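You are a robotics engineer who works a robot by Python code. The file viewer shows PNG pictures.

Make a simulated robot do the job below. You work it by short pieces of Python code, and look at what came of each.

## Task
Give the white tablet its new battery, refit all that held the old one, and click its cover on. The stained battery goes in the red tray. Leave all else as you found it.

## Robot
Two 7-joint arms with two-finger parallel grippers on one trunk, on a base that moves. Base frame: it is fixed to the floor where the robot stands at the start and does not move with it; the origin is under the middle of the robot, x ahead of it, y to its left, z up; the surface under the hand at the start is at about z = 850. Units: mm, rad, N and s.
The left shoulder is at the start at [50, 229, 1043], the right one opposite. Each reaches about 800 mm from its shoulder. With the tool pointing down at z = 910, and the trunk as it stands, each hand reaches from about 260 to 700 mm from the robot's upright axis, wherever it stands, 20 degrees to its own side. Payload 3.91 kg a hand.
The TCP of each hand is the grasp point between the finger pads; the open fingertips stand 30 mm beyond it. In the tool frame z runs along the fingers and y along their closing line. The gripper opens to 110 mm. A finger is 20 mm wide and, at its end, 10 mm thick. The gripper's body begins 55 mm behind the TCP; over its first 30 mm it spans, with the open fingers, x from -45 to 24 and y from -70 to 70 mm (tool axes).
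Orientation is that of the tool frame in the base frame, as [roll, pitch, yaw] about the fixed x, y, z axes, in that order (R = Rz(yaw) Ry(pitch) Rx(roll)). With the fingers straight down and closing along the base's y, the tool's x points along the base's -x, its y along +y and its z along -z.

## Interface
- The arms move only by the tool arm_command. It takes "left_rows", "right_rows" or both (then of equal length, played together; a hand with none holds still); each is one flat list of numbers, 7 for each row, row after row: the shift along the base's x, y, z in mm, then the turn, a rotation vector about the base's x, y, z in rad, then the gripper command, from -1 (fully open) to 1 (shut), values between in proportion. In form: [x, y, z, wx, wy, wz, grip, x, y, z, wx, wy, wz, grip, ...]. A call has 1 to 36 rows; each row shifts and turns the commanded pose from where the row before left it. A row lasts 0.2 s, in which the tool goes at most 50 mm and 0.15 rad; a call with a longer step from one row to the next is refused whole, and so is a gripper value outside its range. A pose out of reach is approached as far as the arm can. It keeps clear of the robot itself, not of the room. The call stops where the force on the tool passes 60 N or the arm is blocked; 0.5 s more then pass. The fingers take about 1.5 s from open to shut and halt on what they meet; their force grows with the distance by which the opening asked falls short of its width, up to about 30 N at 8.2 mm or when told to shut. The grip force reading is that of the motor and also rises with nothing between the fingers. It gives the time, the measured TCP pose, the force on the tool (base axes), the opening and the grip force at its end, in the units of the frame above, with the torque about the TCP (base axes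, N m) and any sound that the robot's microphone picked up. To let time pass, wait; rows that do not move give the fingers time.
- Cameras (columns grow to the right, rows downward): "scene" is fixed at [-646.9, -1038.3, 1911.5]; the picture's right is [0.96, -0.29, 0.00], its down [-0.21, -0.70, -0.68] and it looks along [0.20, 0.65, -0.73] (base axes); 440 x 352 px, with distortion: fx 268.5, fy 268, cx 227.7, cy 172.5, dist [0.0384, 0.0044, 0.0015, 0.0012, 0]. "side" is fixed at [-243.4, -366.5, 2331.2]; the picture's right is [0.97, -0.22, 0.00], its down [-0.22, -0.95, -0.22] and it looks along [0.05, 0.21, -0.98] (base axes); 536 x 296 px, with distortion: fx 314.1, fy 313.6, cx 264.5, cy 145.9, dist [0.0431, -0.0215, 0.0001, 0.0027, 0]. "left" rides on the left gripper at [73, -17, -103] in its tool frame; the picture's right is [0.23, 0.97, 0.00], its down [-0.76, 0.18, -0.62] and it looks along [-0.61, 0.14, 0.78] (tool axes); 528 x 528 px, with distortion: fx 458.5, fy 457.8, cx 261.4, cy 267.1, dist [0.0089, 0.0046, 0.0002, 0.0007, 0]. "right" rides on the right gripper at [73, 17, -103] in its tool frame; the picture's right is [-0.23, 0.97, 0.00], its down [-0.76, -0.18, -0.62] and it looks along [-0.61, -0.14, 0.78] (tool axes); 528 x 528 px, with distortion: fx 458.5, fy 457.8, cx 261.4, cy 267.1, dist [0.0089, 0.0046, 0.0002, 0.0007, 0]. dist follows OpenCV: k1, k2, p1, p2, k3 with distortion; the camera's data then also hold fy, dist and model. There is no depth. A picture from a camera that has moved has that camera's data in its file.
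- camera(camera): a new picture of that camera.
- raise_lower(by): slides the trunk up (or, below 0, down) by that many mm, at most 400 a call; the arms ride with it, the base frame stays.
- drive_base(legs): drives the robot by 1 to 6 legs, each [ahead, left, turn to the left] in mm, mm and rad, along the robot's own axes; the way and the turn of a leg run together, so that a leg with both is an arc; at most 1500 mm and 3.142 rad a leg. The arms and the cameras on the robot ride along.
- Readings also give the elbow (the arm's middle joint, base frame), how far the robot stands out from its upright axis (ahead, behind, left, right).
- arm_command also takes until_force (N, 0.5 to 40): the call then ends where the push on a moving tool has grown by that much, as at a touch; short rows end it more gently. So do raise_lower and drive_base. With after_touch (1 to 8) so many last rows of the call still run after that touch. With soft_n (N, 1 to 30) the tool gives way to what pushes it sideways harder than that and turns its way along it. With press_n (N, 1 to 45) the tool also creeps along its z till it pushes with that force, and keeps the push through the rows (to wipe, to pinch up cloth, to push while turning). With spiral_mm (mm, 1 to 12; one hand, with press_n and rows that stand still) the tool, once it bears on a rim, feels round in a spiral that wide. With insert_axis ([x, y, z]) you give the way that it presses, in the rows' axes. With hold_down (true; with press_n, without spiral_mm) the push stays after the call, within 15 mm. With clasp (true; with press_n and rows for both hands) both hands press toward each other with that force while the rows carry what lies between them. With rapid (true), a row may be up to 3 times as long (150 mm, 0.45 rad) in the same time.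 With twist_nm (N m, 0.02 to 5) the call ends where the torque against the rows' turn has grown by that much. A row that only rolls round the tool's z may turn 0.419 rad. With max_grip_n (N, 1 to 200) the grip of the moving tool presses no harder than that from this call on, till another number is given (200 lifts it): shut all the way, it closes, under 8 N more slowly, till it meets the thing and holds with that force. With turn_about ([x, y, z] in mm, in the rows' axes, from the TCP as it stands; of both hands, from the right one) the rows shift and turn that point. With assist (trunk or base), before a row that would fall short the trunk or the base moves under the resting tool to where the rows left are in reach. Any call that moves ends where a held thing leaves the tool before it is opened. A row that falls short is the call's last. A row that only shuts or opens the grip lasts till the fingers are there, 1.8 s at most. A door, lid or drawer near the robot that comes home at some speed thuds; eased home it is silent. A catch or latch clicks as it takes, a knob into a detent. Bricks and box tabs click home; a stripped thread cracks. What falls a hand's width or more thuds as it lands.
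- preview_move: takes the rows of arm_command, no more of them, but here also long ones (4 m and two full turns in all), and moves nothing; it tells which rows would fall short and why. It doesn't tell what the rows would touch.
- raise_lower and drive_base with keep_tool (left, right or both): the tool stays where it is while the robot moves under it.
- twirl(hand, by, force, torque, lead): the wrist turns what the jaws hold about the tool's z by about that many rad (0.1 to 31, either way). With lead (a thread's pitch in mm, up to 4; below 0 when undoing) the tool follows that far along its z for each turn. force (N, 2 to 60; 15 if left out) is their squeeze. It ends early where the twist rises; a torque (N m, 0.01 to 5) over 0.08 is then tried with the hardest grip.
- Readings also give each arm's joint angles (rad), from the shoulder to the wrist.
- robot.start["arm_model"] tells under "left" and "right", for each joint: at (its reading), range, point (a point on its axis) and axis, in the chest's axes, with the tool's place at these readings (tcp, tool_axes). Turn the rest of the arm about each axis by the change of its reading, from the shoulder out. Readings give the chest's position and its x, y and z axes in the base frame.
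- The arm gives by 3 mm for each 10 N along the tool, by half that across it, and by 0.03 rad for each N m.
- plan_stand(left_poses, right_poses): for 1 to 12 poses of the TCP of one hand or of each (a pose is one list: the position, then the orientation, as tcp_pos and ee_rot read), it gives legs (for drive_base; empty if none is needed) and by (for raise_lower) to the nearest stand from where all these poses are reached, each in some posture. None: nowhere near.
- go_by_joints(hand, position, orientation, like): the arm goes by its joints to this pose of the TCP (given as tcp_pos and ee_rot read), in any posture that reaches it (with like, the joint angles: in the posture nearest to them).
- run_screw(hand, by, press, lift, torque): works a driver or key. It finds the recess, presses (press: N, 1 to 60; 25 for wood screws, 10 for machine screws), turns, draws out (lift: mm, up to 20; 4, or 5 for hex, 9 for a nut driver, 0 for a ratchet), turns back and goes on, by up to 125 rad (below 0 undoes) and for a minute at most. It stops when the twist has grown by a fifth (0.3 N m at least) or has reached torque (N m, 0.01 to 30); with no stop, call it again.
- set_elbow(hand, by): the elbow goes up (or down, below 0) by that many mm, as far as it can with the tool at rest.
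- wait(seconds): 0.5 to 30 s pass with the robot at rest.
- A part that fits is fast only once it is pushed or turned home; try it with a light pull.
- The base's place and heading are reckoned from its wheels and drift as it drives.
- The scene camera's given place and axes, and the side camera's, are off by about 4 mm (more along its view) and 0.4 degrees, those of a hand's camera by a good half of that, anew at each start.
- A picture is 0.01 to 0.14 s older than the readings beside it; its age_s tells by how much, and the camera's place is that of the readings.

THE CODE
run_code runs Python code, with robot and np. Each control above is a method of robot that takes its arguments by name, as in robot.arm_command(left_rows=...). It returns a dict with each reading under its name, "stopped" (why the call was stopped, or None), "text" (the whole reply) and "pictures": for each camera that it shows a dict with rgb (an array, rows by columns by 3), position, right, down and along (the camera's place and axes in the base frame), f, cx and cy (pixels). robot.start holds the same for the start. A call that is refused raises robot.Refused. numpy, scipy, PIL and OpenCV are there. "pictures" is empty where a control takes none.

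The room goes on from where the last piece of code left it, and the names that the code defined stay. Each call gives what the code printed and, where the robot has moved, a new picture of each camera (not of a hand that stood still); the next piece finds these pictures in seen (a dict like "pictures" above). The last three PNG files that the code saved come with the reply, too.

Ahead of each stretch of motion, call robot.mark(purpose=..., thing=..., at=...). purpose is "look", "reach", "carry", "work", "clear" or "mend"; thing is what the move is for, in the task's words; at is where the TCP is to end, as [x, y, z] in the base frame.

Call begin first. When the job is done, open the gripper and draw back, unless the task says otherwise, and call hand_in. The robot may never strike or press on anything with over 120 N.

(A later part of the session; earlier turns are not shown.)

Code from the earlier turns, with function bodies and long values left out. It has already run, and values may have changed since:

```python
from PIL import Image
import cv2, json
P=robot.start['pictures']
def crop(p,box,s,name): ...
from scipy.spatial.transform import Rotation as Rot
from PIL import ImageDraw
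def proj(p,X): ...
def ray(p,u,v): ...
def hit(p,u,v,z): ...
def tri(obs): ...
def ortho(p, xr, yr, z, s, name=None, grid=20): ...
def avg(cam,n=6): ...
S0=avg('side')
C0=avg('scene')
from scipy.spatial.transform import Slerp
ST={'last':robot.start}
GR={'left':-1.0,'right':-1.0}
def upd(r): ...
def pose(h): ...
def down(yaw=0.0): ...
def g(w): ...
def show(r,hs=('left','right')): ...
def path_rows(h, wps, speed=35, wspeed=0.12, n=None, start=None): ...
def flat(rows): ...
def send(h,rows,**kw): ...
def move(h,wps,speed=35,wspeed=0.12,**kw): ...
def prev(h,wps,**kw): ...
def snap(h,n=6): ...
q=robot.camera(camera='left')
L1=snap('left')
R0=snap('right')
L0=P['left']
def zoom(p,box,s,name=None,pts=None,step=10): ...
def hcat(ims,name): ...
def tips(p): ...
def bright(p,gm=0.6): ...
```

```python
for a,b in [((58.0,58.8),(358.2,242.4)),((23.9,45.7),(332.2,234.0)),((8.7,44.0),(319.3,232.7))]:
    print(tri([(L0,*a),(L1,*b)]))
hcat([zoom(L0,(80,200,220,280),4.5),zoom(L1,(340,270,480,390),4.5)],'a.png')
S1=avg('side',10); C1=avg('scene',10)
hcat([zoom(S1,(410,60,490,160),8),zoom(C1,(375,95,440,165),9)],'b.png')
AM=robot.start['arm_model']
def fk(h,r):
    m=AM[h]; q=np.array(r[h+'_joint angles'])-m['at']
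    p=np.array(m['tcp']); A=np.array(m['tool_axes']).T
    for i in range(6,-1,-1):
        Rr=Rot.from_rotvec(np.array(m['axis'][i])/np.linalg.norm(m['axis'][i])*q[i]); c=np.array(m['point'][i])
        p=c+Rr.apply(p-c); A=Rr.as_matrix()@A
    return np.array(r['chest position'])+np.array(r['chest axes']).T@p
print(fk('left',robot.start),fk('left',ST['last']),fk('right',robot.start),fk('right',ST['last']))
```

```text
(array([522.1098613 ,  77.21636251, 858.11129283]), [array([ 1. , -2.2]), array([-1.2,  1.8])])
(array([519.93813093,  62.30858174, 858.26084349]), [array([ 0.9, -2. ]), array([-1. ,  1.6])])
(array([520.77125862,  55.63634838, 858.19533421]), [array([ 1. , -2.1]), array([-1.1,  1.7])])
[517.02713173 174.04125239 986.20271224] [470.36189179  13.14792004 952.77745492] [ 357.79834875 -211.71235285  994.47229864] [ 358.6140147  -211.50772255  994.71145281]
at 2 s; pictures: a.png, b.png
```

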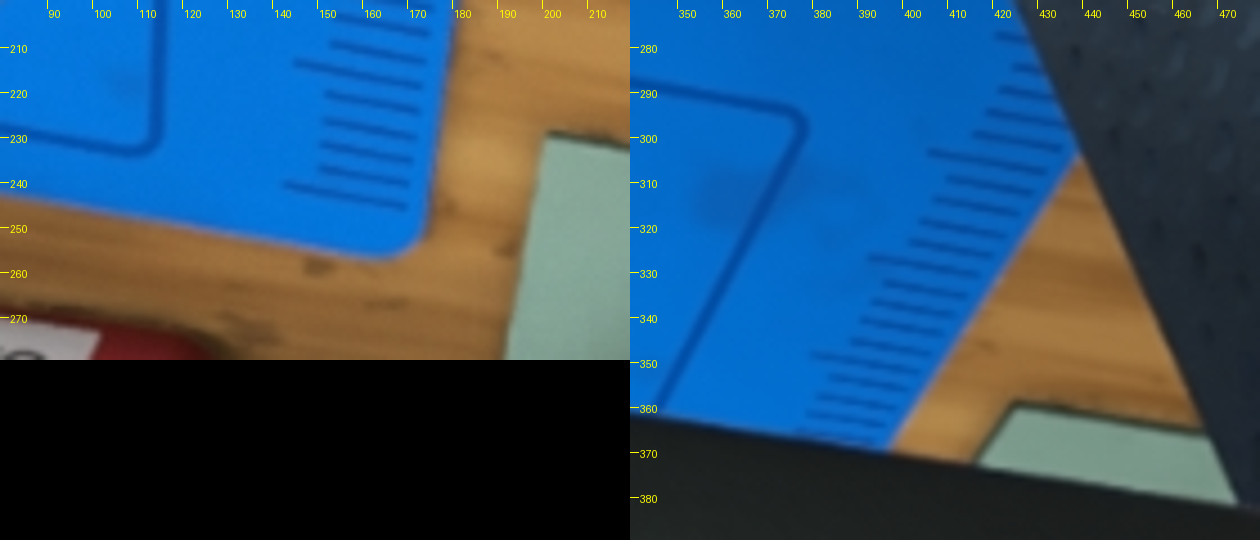

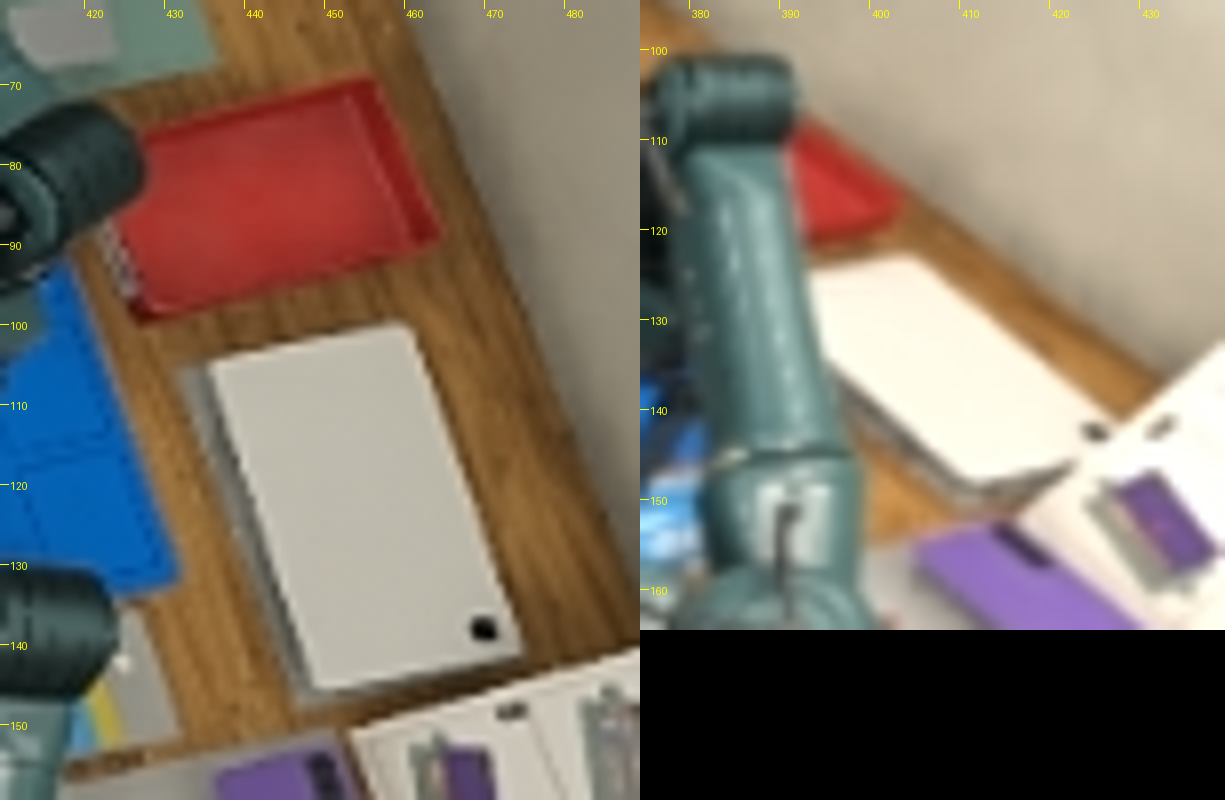

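```python
for a,b in [((460.3,99.3),(404.5,122.3)),((448.5,146),(411.5,148.8)),((469.9,138.0),(425,142.4))]:
    print(tri([(S1,*a),(C1,*b)]))
for uv in [(435.3,105),(460.3,99.3),(474.8,141),(448.5,146)]: print(hit(S1,*uv,866))
hcat([zoom(bright(S0),(240,10,400,200),4,step=20),zoom(bright(C0),(230,90,350,260),4.5,step=20)],'a.png')
def P6(p,R): return [float(x) for x in list(p)+list(R.as_euler('xyz'))]
print(robot.plan_stand(left_poses=[P6([735,-15,890],down(-1.57)),P6([735,65,890],down(0)),P6([468,110,890],down(-1.57))],right_poses=[P6([735,-250,890],down(1.57)),P6([460,-125,890],down(1.57))])['text'])
print(robot.plan_stand(left_poses=[P6([735,65,890],down(0))])['text'])
ortho(S1,(560,960),(-380,260),860,1.8,'b.png',50)
```

```text
(array([800.76394323, -34.48127402, 878.94607069]), [array([0.4, 0.1]), array([-0.4,  0. ])])
(array([ 673.48251531, -241.0335238 ,  870.54757531]), [array([0.7, 0.3]), array([-0.7,  0. ])])
(array([ 774.42535783, -225.80747137,  879.46750547]), [array([0.2, 0.1]), array([-0.2,  0. ])])
[682.98438953 -31.22358076 866.        ]
[808.37758534 -30.51657038 866.        ]
[ 799.8082183  -242.85130888  866.        ]
[ 673.55441993 -238.76106345  866.        ]
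legs: [[225.0, -75.0, 0.0]]
by: -100.0
legs: [[225.0, -75.0, 0.0]]
by: 0.0
at 2 s; pictures: scene, side, a.png, b.png
```

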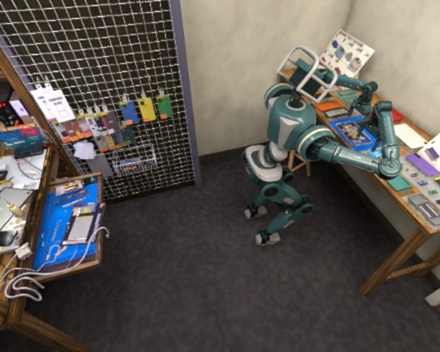

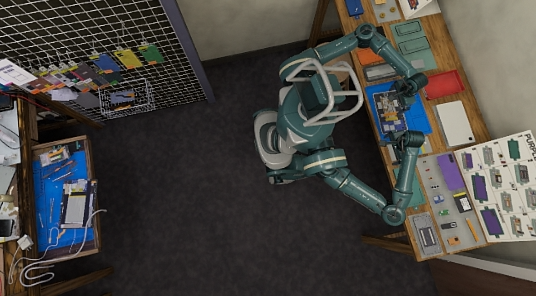

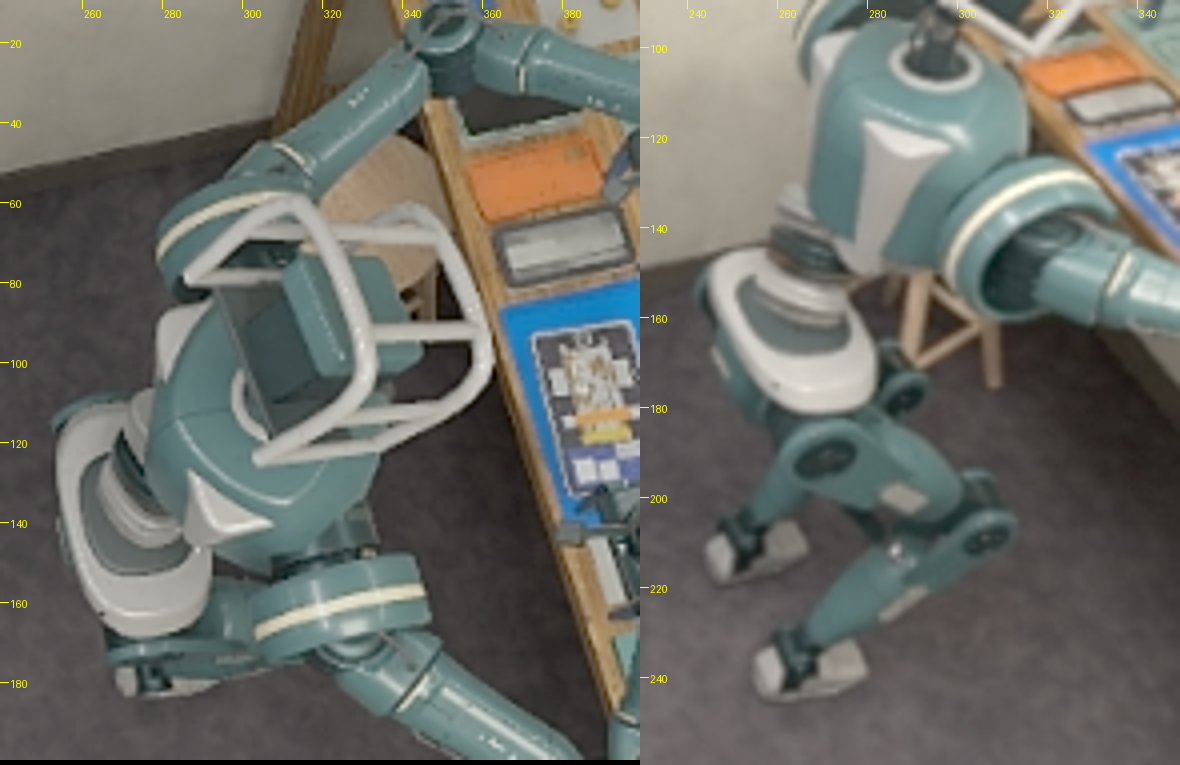

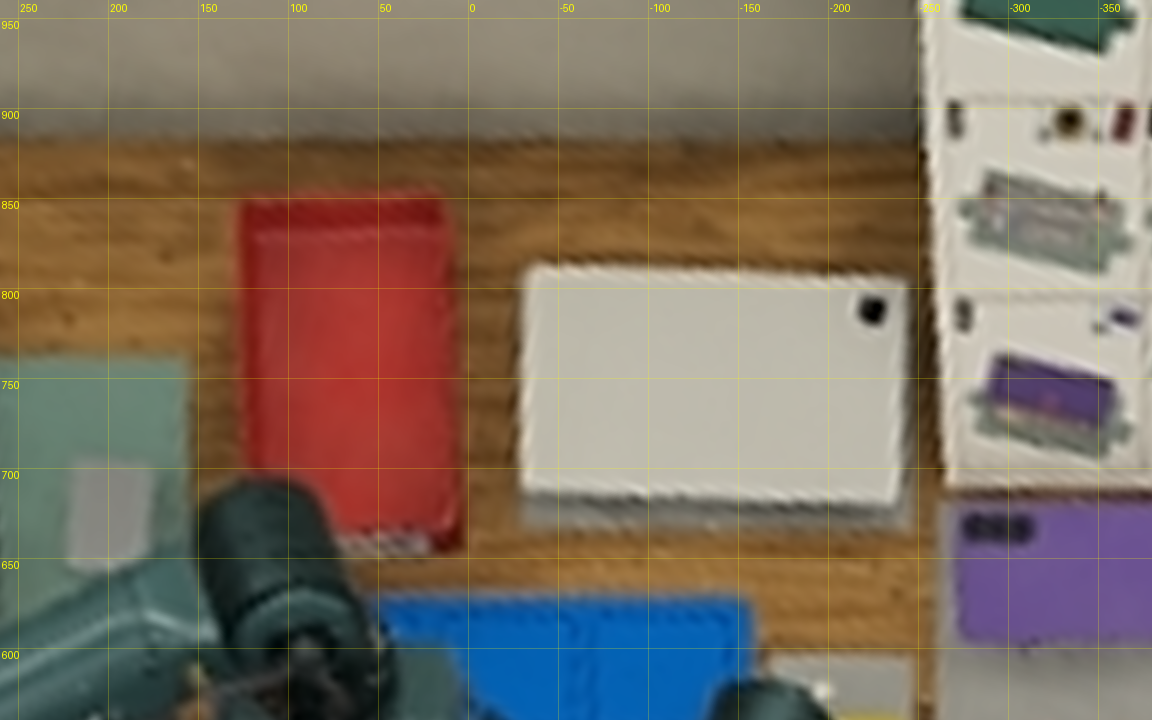

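```python
print('stool leg',hit(C0,308,175,0),'knee R',tri([(C0,306,208),(S0,330,175)])[0], 'feet',hit(C0,279,238,0),hit(C0,266,211,0))
for z in (300,400,500): print(z,hit(C0,312,206,z),hit(C0,293,175,z))
print('stool seat',hit(S0,337,62,600),hit(S0,340,81,600))
sh=np.array([-150,70,0])
def rx(a): return Rot.from_euler('x',a)
for h,p,R in [('left',[468,75,890],down(1.51)),('left',[468,75,960],down(1.51)),('left',[465,28,886],down(1.51)),('left',[720,65,886],down(3.1)),('left',[760,65,886],down(0)),
  ('left',[735,-60,900],rx(-.17)*down(0)),('left',[468,70,892],rx(-.17)*down(0)),('left',[462,-24,890],down(-.06)),
  ('right',[480,-70,890],down(-1.63)),('right',[480,-70,890],down(-.06)),('right',[490,-210,890],down(0)),('right',[465,28,886],down(-1.63)),('right',[735,-215,900],rx(.17)*down(0)),('right',[458,-85,892],rx(.17)*down(0))]:
    print(h,p,end=' '); prev(h,[(np.array(p)+sh,R)])
```

```text
stool leg [594.09599707 399.37870648   0.        ] knee R [ 175.18123539 -202.66870396  438.23946645] feet [  49.52492845 -137.25288364    0.        ] [ 50.28355201 129.34866599   0.        ]
300 [ 278.22556128 -109.1953324   300.        ] [284.10855769 208.61515342 300.        ]
400 [ 220.81783176 -166.84998134  400.        ] [226.33576478 131.23909674 400.        ]
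500 [ 163.41010223 -224.50463027  500.        ] [168.56297187  53.86304006 500.        ]
stool seat [379.87962805 418.17684866 600.        ] [364.39696815 296.75019007 600.        ]
left [468, 75, 890] every row is in reach
left [468, 75, 960] every row is in reach
left [465, 28, 886] every row is in reach
left [720, 65, 886] every row is in reach
left [760, 65, 886] every row is in reach
left [735, -60, 900] every row is in reach
left [468, 70, 892] every row is in reach
left [462, -24, 890] every row is in reach
right [480, -70, 890] every row is in reach
right [480, -70, 890] every row is in reach
right [490, -210, 890] every row is in reach
right [465, 28, 886] every row is in reach
right [735, -215, 900] every row is in reach
right [458, -85, 892] every row is in reach
at 2 s; pictures: scene, side
```

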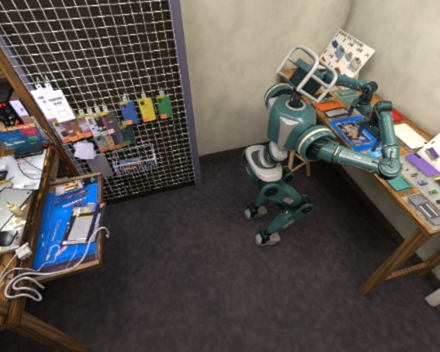

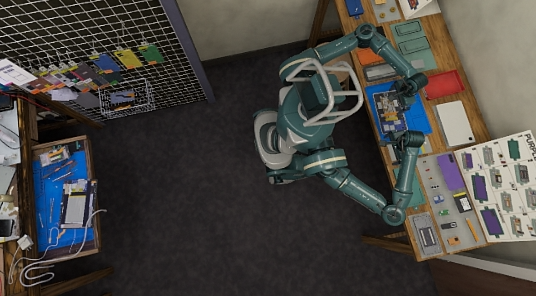

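```python
robot.mark(purpose='reach',thing='white tablet, from a stand that also reaches the red tray and the cover',at=[470,13,952])
r=upd(robot.drive_base(legs=[[150,-70,0]],keep_tool='left')); print(r['text'])
L2=snap('left'); R1=snap('right')
ortho(L2,(400,560),(-110,120),860,5.5,'a.png',10)
ortho(R1,(440,780),(-400,-100),865,3.2,'b.png',20)
```

```text
clock: 5.9
left_tcp_pos: [471.5, 11.5, 952.8]
left_ee_rot: [-3.14, 0.001, 3.138]
left_wrist_force: [-0.8, 0.7, -0.5]
left_wrist_torque: [0.02, 0.0, -0.03]
left_grip_width: 110.1
left_grasp_force: 0.1
left_joint angles: [1.733, 0.569, -1.374, 2.159, -1.297, 1.728, -1.517]
left_elbow: [469.5, 303.5, 1091.8]
right_tcp_pos: [508.2, -284.1, 995.3]
right_ee_rot: [-3.141, 0.0, 3.138]
right_wrist_force: [-0.2, -0.2, -0.7]
right_wrist_torque: [0.0, 0.03, 0.0]
right_grip_width: 110.1
right_grasp_force: 0.0
right_joint angles: [1.569, 0.901, -1.056, 2.093, -1.299, 2.011, -1.888]
right_elbow: [403.2, -532.7, 1049.6]
trunk travel left (down, up): [-263.0, 240.0]
robot x, y, heading: [149.9, -66.3, -0.004]
stands out: [404.0, 295.0, 441.0, 530.0]
chest position: [149.5, -71.1, 1043.6]
chest axes: [[1.0, -0.004, -0.0001], [0.004, 1.0, 0.0], [0.0001, 0.0, 1.0]]
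at 6 s; pictures: scene, right, side, a.png, b.png
```

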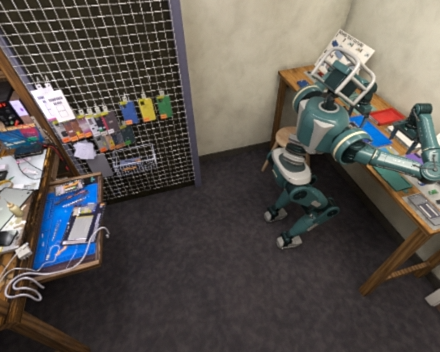

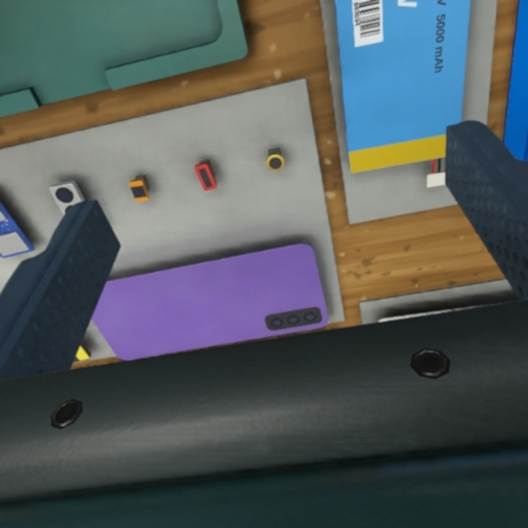

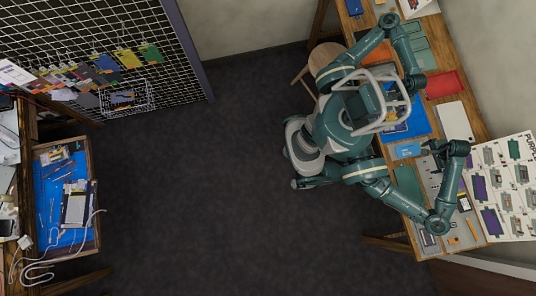

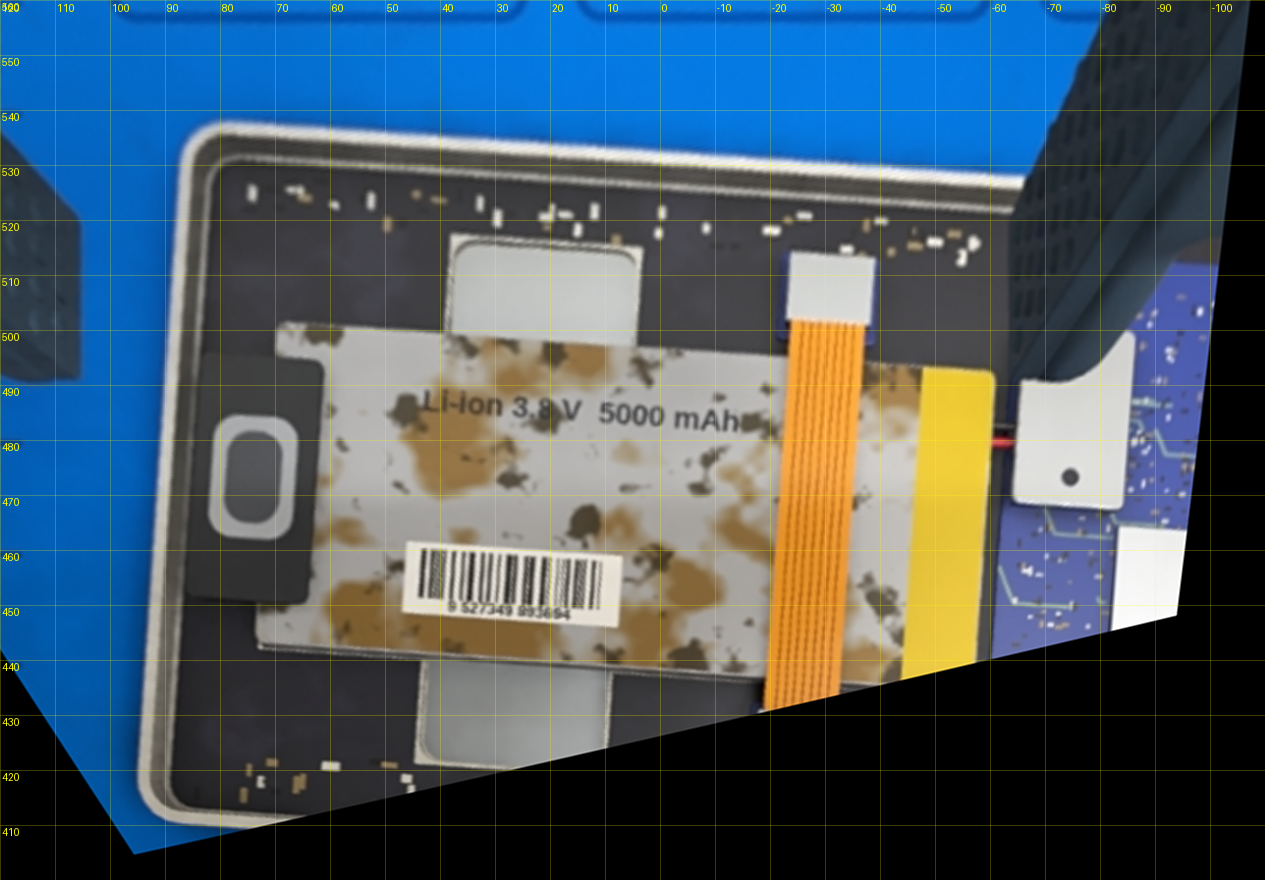

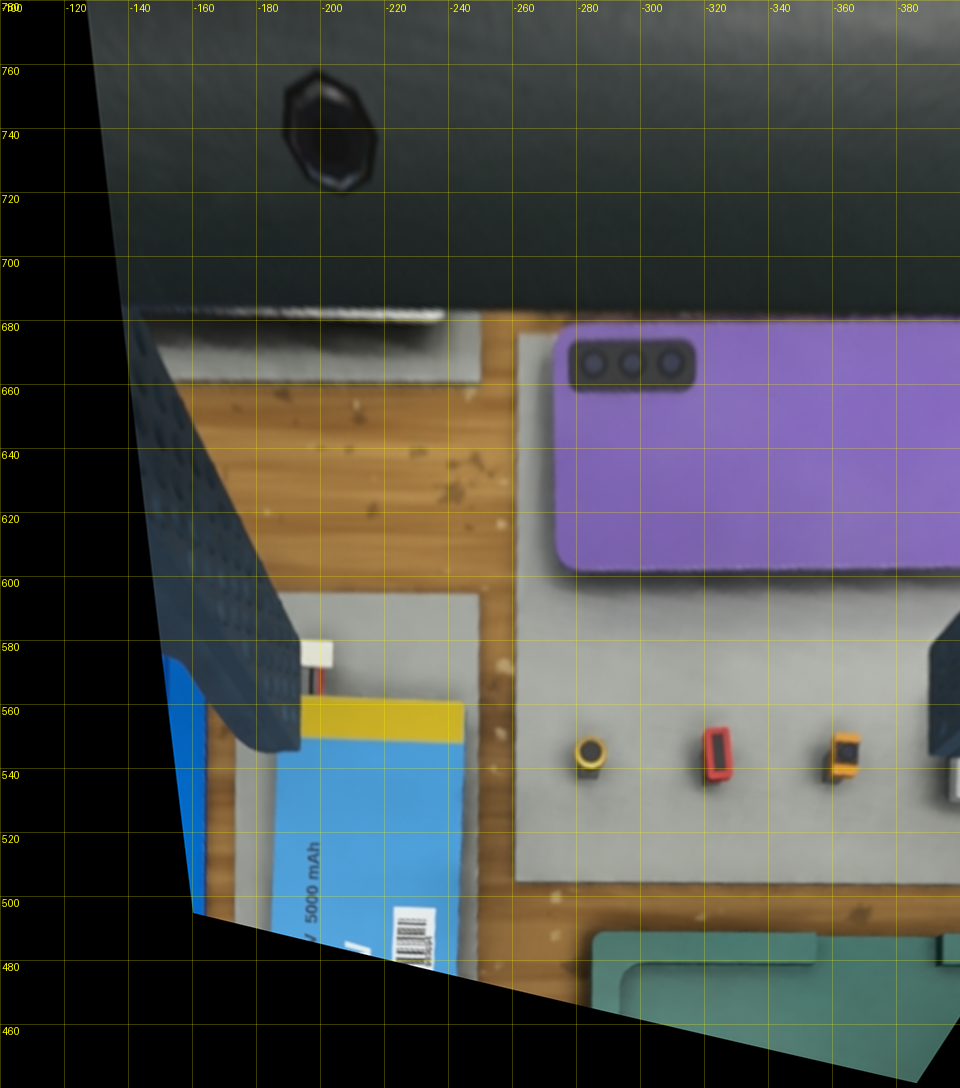

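```python
def move2(lw,rw,speed=35,wspeed=0.12,**kw):
    n=max(len(path_rows('left',lw,speed,wspeed)),len(path_rows('right',rw,speed,wspeed)))
    a=path_rows('left',lw,speed,wspeed,n=n); b=path_rows('right',rw,speed,wspeed,n=n)
    r=upd(robot.arm_command(left_rows=flat(a),right_rows=flat(b),**kw)); GR['left']=a[-1][6]; GR['right']=b[-1][6]; show(r); return r
TY=-0.066
robot.mark(purpose='reach',thing='speaker that holds the stained battery',at=[471.5,72,916])
r=move2([([471.5,72,916],down(np.pi/2+TY),g(54))],[([483,-150,960],down(TY),g(70))])
L3=snap('left'); R2=snap('right')
ortho(bright(L3,.7),(400,550),(-20,130),860,7,'a.png',10)
ortho(R2,(400,620),(-270,-30),860,4.5,'b.png',10)
```

```text
t 9.4 stopped None
left [470.0, 70.4, 915.6] [-3.141, -0.002, -1.638] F [-0.2, -1.0, 0.2] T [0.01, -0.01, 0.01] w 55.7 gf 0.1
right [482.6, -148.4, 957.5] [-3.136, 0.003, 3.076] F [-0.3, 1.3, -0.1] T [0.02, 0.02, 0.0] w 69.7 gf 0.1
  > left joints allow a turn about the tool's z of: [2.793, -3.142]
  > right joints allow a turn about the tool's z of: [5.236, -1.571]
at 9 s; pictures: scene, right, left, side, a.png, b.png
```

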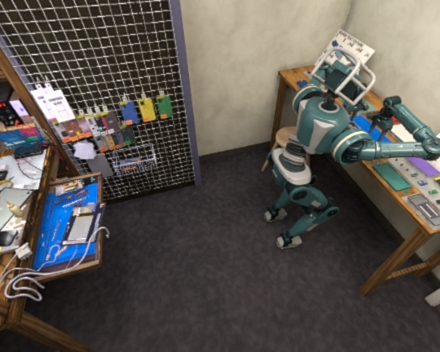

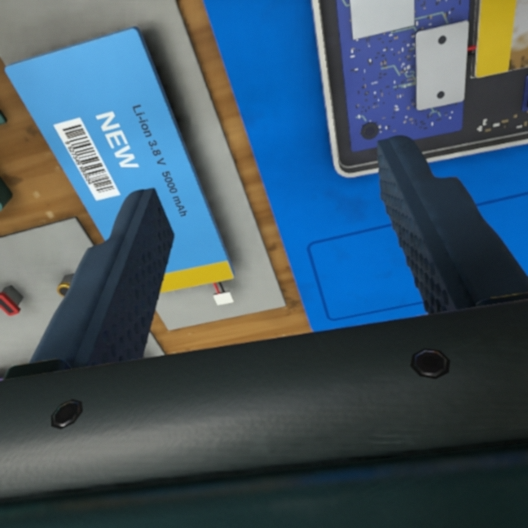

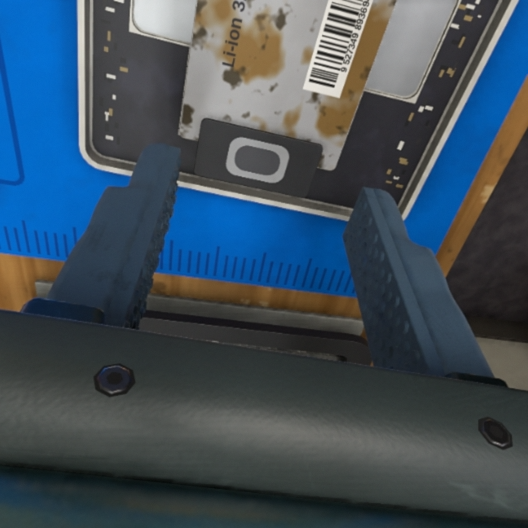

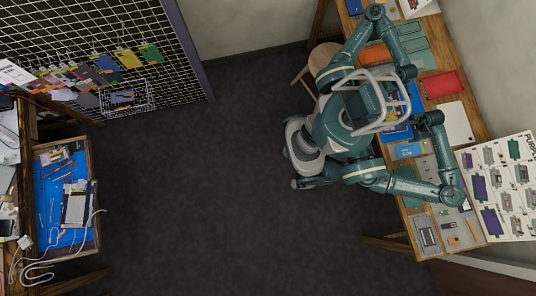

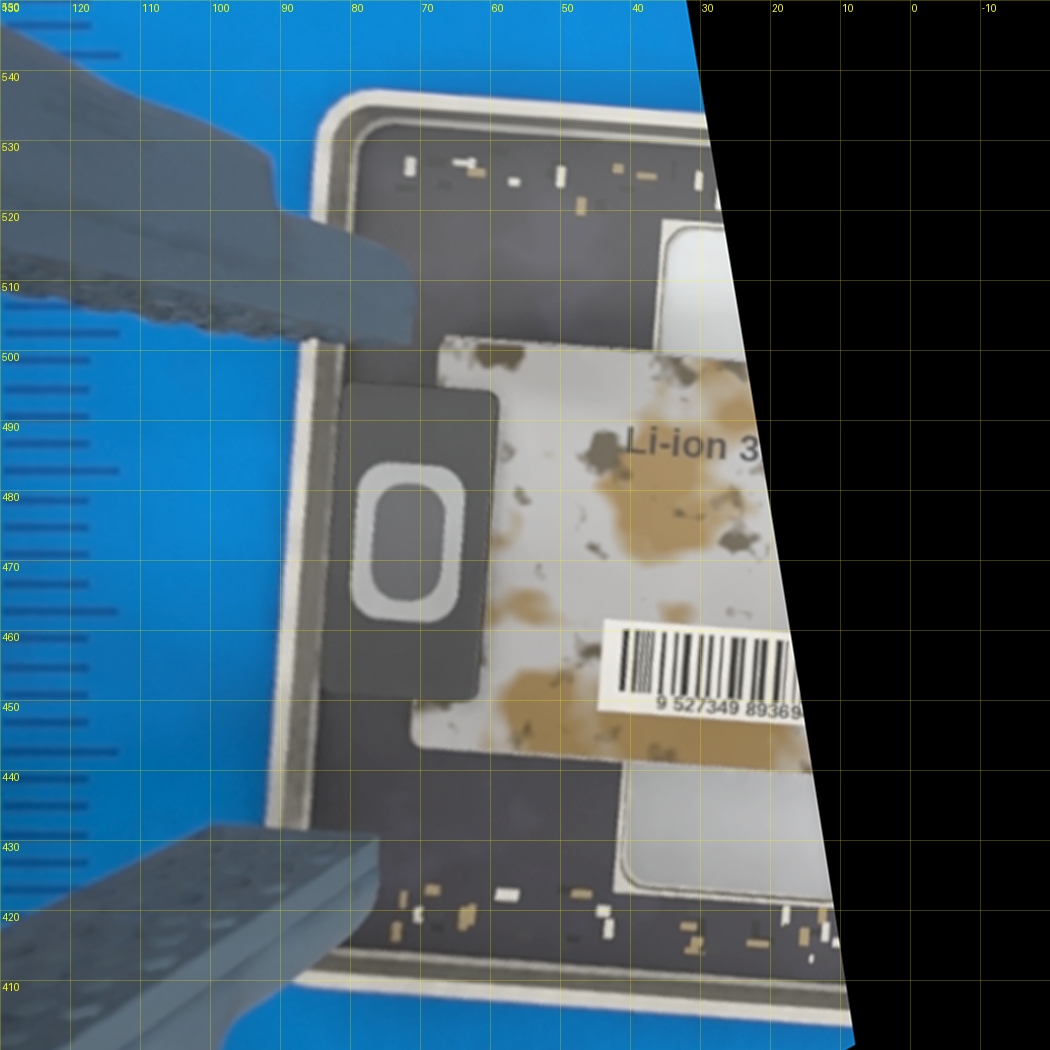

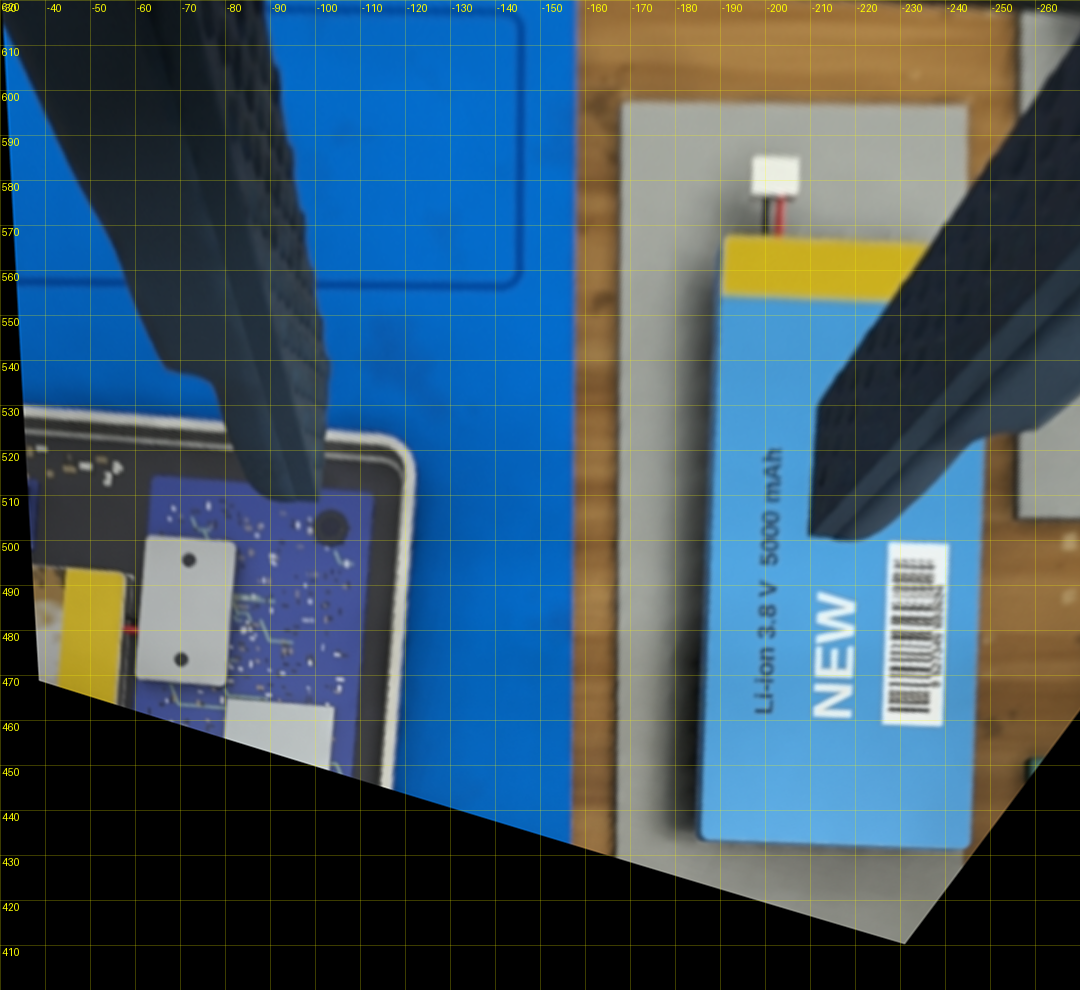

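```python
L0=dict(L0); L0['tcp']=np.array(robot.start['left_tcp_pos']); L0['R']=Rot.from_euler('xyz',robot.start['left_ee_rot']); L0['w']=110.1
V={'L0':L0,'L1':L1,'L2':L2,'L3':L3,'R0':R0,'R1':R1,'R2':R2}
for k,p in V.items(): print(k,np.round(p['R'].inv().apply(p['position']-p['tcp']),2),np.round(p['R'].inv().apply([p['right'],p['along']]),4).ravel())
hcat([zoom(bright(L3),(130,130,210,220),7.5,None,tips(L3)),zoom(bright(L3),(325,170,405,260),7.5,None,tips(L3))],'a.png')
hcat([zoom(bright(R2),(115,170,195,260),7.5,None,tips(R2)),zoom(bright(R2),(350,120,430,210),7.5,None,tips(R2))],'b.png')
hcat([zoom(bright(L0),(60,110,100,200),7.5),zoom(bright(L0),(410,190,450,280),7.5),zoom(bright(R1),(85,180,125,270),7.5),zoom(bright(R1),(430,110,470,200),7.5)],'c.png')
```

```text
L0 [  71.81  -17.52 -100.02] [ 0.2257  0.9742  0.0011 -0.6078  0.14    0.7817]
L1 [ 73.01 -16.4  -99.75] [ 2.285e-01  9.735e-01  2.000e-04 -6.082e-01  1.426e-01  7.809e-01]
L2 [  73.23  -17.93 -101.84] [ 2.276e-01  9.738e-01 -8.000e-04 -6.074e-01  1.427e-01  7.814e-01]
L3 [  71.73  -18.41 -102.05] [ 0.2272  0.9738 -0.0033 -0.6069  0.1442  0.7815]
R0 [  72.6    18.03 -103.76] [-0.2268  0.9739  0.0011 -0.6055 -0.1419  0.7831]
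R1 [  73.86   17.47 -102.21] [-0.2247  0.9744 -0.0013 -0.6077 -0.1392  0.7819]
R2 [  73.41   17.22 -104.02] [-0.2276  0.9737 -0.0021 -0.6072 -0.1403  0.782 ]
at 9 s; pictures: a.png, b.png, c.png
```

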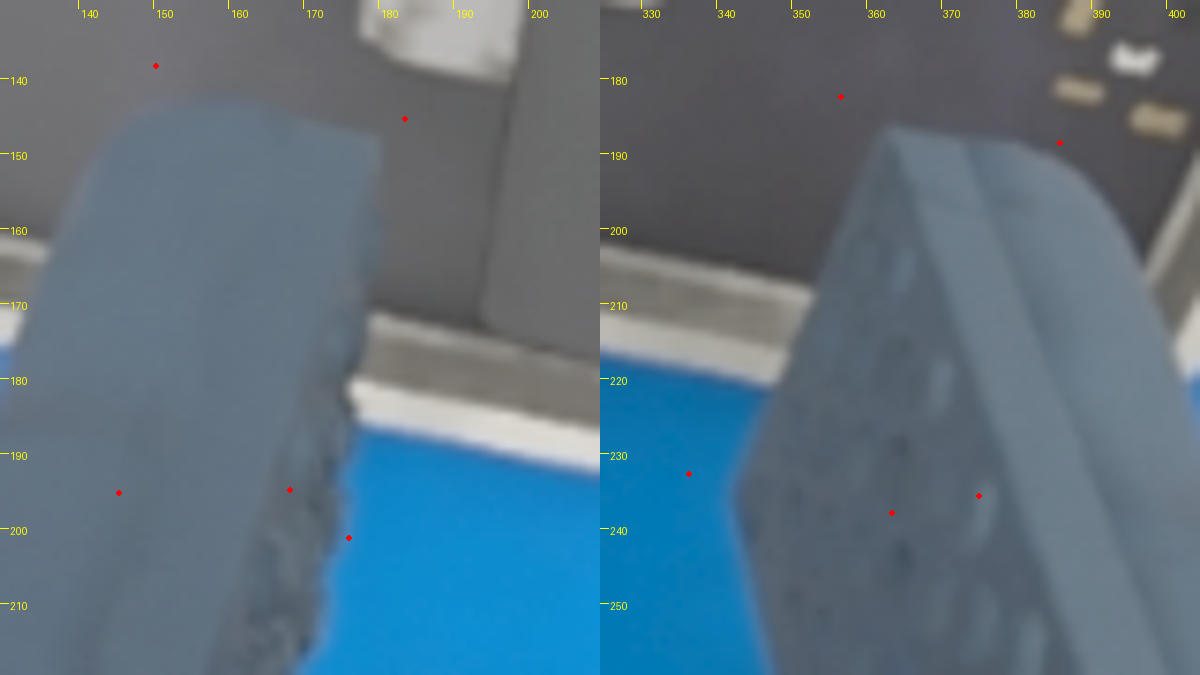

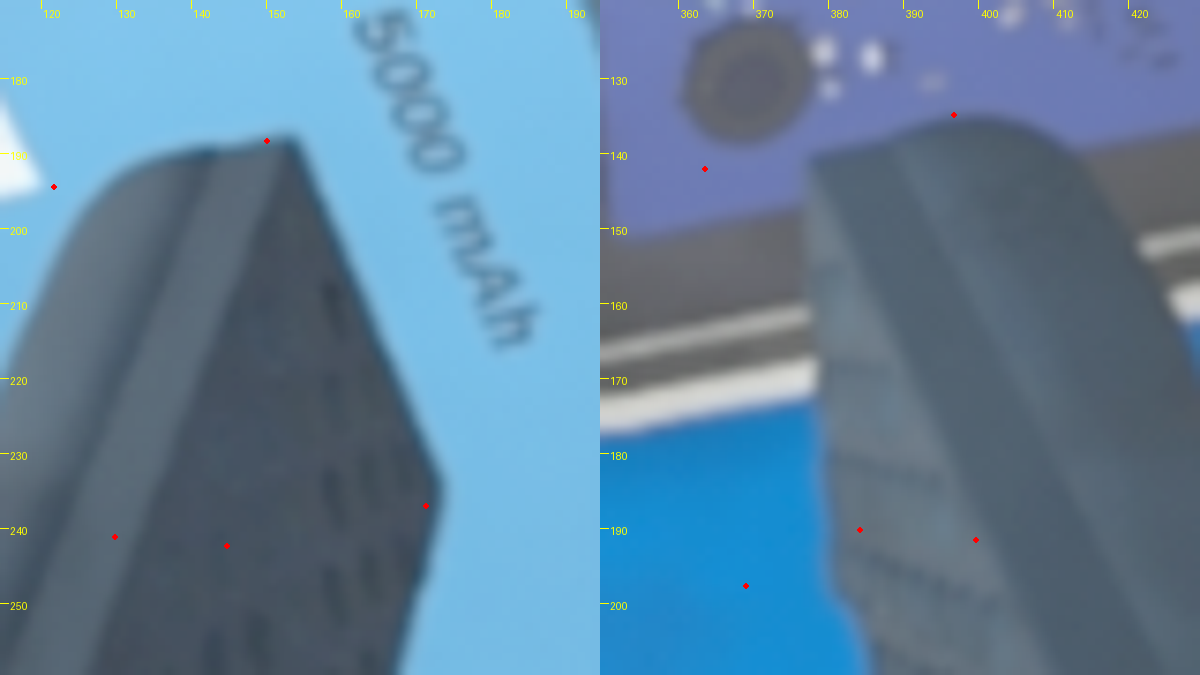

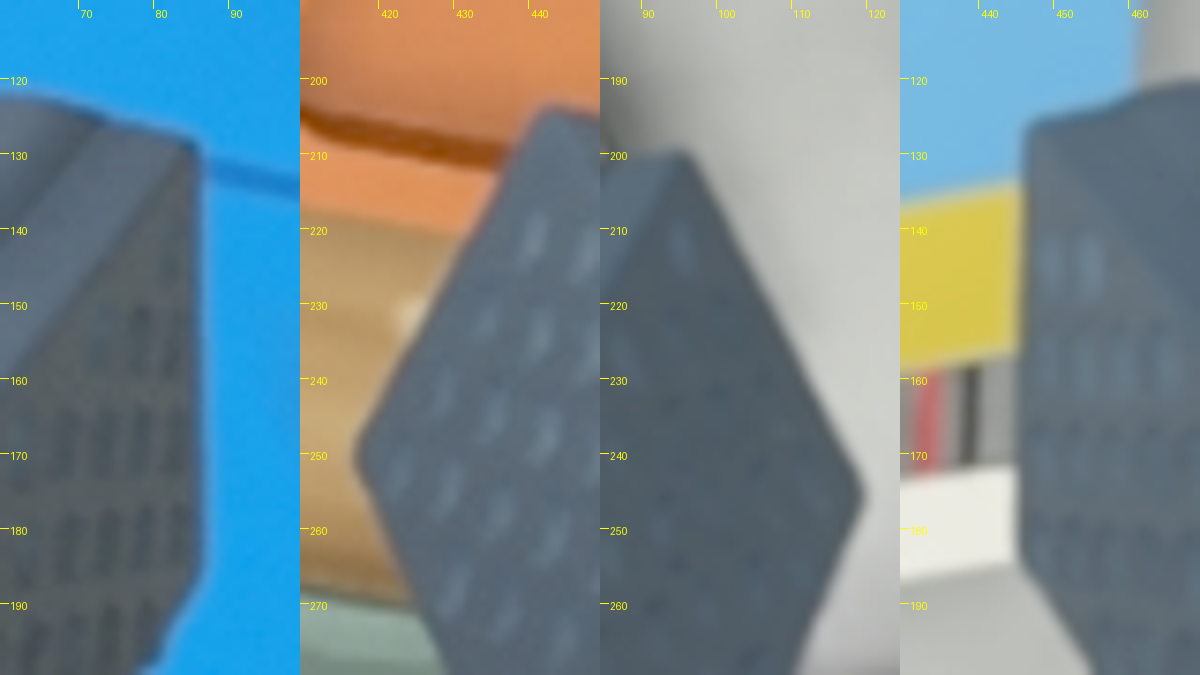

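```python
from scipy.optimize import least_squares
def nominal(h):
    s=-1 if h=='left' else 1; a=s*np.arctan2(17,73); c=0.7822; sn=np.sqrt(1-c*c)
    al=np.array([-sn*np.cos(a),-sn*np.sin(a),c]); ri=np.array([-np.sin(a),np.cos(a),0]); dn=np.cross(al,ri)
    return np.array([73,17*s,-102.6]),np.stack([ri,dn,al],1)
def toolpose(p,h):
    t,M=nominal(h); C=Rot.from_matrix(np.stack([p['right'],p['down'],p['along']],1)); R=C*Rot.from_matrix(M).inv()
    return p['position']-R.apply(t),R
def corr(p,h,m,dv=None):
    T,R=toolpose(p,h); t,M=nominal(h)
    if dv is not None: T=T+dv[:3]; R=Rot.from_rotvec(dv[3:])*R
    C=R.as_matrix()@Rot.from_rotvec(m[3:]).as_matrix()@M
    q=dict(p); q['position']=T+R.apply(t+m[:3]); q['right'],q['down'],q['along']=C.T; q['tcp']=T;q['R']=R; return q
for k,p in V.items():
    p['h']='left' if k[0]=='L' else 'right'
def fmask(p):
    m=np.full(p['rgb'].shape[:2],255,np.uint8); w=p['w']/2
    for b in(-1,1):
        pts=p['tcp']+p['R'].apply([[a,b*(w+c),z] for a in(-14,14) for c,z in((-5,35),(16,35),(-5,-50),(22,-50),(22,10))])
        cv2.fillConvexPoly(m,cv2.convexHull(proj(p,pts).astype(np.int32)),0)
    cv2.fillConvexPoly(m,np.array([[0,300],[528,378],[528,528],[0,528]] if p['h']=='left' else [[0,368],[528,290],[528,528],[0,528]]),0)
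    m[:3]=0;m[:,:3]=0;m[:,-3:]=0
    return m
def patch(p,X,half,s):
    a=np.arange(-int(half*s),int(half*s)+1)/s; A,B=np.meshgrid(a,a,indexing='ij')
    uv=proj(p,np.stack([X[0]+A,X[1]+B,np.full_like(A,X[2])],-1)).astype(np.float32)
    if 'mask' not in p: p['mask']=fmask(p)
    return cv2.remap(p['rgb'],uv[...,0],uv[...,1],cv2.INTER_CUBIC).astype(np.float32).mean(2),cv2.remap(p['mask'],uv[...,0],uv[...,1],cv2.INTER_NEAREST)
def match(pa,pb,X,half=3.5,srch=9,s=5,thr=0.85):
    t,mt=patch(pa,X,half,s); im,mi=patch(pb,X,half+srch,s)
    if mt.min()==0 or t.std()<4: return None
    t=cv2.GaussianBlur(t,(0,0),1.2); im=cv2.GaussianBlur(im,(0,0),1.2)
    c=cv2.matchTemplate(im,t,cv2.TM_CCOEFF_NORMED); i,j=np.unravel_index(c.argmax(),c.shape)
    if c[i,j]<thr or min(i,j)==0 or max(i,j)==c.shape[0]-1 or mi[i:i+t.shape[0],j:j+t.shape[1]].min()==0: return None
    di=.5*(c[i-1,j]-c[i+1,j])/(c[i-1,j]-2*c[i,j]+c[i+1,j]); dj=.5*(c[i,j-1]-c[i,j+1])/(c[i,j-1]-2*c[i,j]+c[i,j+1])
    o=(c.shape[0]-1)/2
    return proj(pb,np.array(X)+[(i+di-o)/s,(j+dj-o)/s,0])
def tracks(ref,others,z,inside,n=150,VV=None,**kw):
    VV=VV or V; p=VV[ref]; p['mask']=fmask(p); out=[]
    cs=cv2.goodFeaturesToTrack(cv2.cvtColor(p['rgb'],cv2.COLOR_RGB2GRAY),n,0.01,12,mask=p['mask'],blockSize=7)[:,0]
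    for u,v in cs:
        X=hit(p,float(u),float(v),z)
        if not inside(X): continue
        tr={ref:np.array([u,v],float)}
        for o in others:
            m=match(p,VV[o],X,**kw)
            if m is not None: tr[o]=m
        if len(tr)>1: out.append(tr)
    return out
intab=lambda X:405<X[0]<529 and -115<X[1]<82
TR=tracks('L2',['L0','L1','L3','R2','R0'],859,intab,300)
TR=[t for t in TR if set(t)!={'L1','L2'}]
TR+=tracks('R2',['R0','R1'],866,lambda X:425<X[0]<590 and -250<X[1]<-183,200,half=5,srch=10)
TR+=tracks('R2',['R0','R1'],851,lambda X:X[0]>590 or X[1]<-250,300,half=6,srch=10)
TR+=tracks('R0',['R2'],859,intab,200)
print(len(TR),{k:sum(k in t for t in TR) for k in V})
FO=[('left',110.1,10,-1,86.3,128.3),('left',110.1,-10,-1,87.3,185.5),('left',110.1,10,1,441.5,203.2),('left',110.1,-10,1,416.3,250.3),
('left',55.7,10,-1,180.3,148),('left',55.7,10,1,362.7,186.3),('left',55.7,-10,1,341.3,235.5),
('right',110.1,10,-1,96.2,199.3),('right',110.1,-10,-1,120.2,245.3),('right',110.1,10,1,446.2,126),('right',110.1,-10,1,444.8,183.5),
('right',69.7,10,-1,154,187.5),('right',69.7,-10,-1,174,234.5),('right',69.7,10,1,377,140.5)]
PRE={'L0','L1','R0'}
def BA(TR,sp=0.3,sr=0.001):
    names=list(V); nv=len(names)
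    X0=np.array([tri([(V[k],*uv) for k,uv in t.items()])[0] for t in TR]); X0[:,2]=np.clip(X0[:,2],850,875)
    idx={k:[i for i,t in enumerate(TR) if k in t] for k in names}; UV={k:np.array([TR[i][k] for i in idx[k]]) for k in names}
    def cams(x):
        M={'left':x[:6],'right':x[6:12]}; out={}
        for i,k in enumerate(names):
            dv=x[18+6*i:24+6*i].copy()
            if k in PRE:
                T=V[k]['tcp']-[470,0,0]; dv[:2]+=x[12:14]+x[14]*np.array([-T[1],T[0]]); dv[5]+=x[14]
            out[k]=corr(V[k],V[k]['h'],M[V[k]['h']],dv)
        return M,out
    def res(x,parts=False):
        M,C=cams(x); X=x[18+6*nv:].reshape(-1,3)
        a=[((proj(C[k],X[idx[k]])-UV[k])/0.35).ravel() for k in names if idx[k]]
        f=[]
        for h,w,xx,sg,u,v in FO:
            c=C['L2' if h=='left' else 'R1']; f+=list((proj(c,c['tcp']+c['R'].apply([xx*(1+x[17]/10),sg*(w/2+x[15]),30+x[16]]))-[u,v])/0.5)
        pr=[x[:3]/2.5,x[3:6]/.005,x[6:9]/2.5,x[9:12]/.005,x[12:15]/[10,10,.02],x[15:18]/[2,.5,.5],(x[18:18+6*nv].reshape(-1,6)/([sp]*3+[sr]*3)).ravel()]
        a=np.concatenate(a)
        if parts: return a,np.array(f)
        a=np.sign(a)*np.sqrt(4*np.log1p(a*a/4))
        return np.concatenate([a,f]+pr)
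    x0=np.concatenate([np.zeros(18+6*nv),X0.ravel()]); x0[12:14]=[4.5,-3.5]
    sc=np.concatenate([[1,1,1,.003,.003,.003]*2,[1,1,.003,1,1,1],[1,1,1,.003,.003,.003]*nv,np.ones(X0.size)])
    s=least_squares(res,x0,x_scale=sc,max_nfev=40); x=s.x; M,C=cams(x); a,f=res(x,True)
    print('cost',s.cost,'med px',np.median(abs(a))*.35,'finger rms',f.std()*.5); print('mount',np.round(x[:12],4),'odo',np.round(x[12:15],4),'fing',np.round(x[15:18],2))
    for i,k in enumerate(names): print(k,np.round(x[18+6*i:21+6*i],2),np.round(x[21+6*i:24+6*i],4))
    return M,C,x[18+6*nv:].reshape(-1,3)
np.set_printoptions(suppress=True,linewidth=160)
MT,CV,XX=BA(TR)
im=ortho(CV['L2'],(400,560),(-110,120),860,5.5,None,10); d=ImageDraw.Draw(im)
for X in XX: d.text(((120-X[1])*5.5,(560-X[0])*5.5),'%.1f'%(X[2]-850),fill=(255,0,0))
im.save('a.png')
im=ortho(CV['R2'],(400,620),(-300,-30),860,4.5,None,10); d=ImageDraw.Draw(im)
for X in XX: d.text(((-30-X[1])*4.5,(620-X[0])*4.5),'%.1f'%(X[2]-850),fill=(255,0,0))
im.save('b.png')
```

```text
81 {'L0': 3, 'L1': 55, 'L2': 60, 'L3': 47, 'R0': 21, 'R1': 1, 'R2': 32}
cost 100.97483724032242 med px 0.050151532971270285 finger rms 0.2975637437494504
mount [-1.9017 -0.7071  3.026   0.0012  0.0005  0.0046 -0.4816 -1.5972  0.3868  0.0069 -0.0011 -0.003 ] odo [ 3.1008 -2.725  -0.0051] fing [ 0.91 -0.13 -0.35]
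L0 [-0.23  0.18 -0.15] [ 0.0004  0.0003 -0.0002]
L1 [ 0.23 -0.2   1.57] [-0.     -0.0005 -0.0006]
L2 [ 0.25  0.37 -0.82] [ 0.0005  0.     -0.0012]
L3 [-0.29 -0.34 -0.38] [-0.0002 -0.0001  0.0009]
R0 [0.   0.02 0.08] [-0.0003 -0.0001  0.0003]
R1 [0.15 0.04 0.03] [ 0.0001 -0.0002 -0.    ]
R2 [-0.11 -0.07 -0.33] [-0.      0.0003 -0.0002]
at 9 s; pictures: a.png, b.png
```

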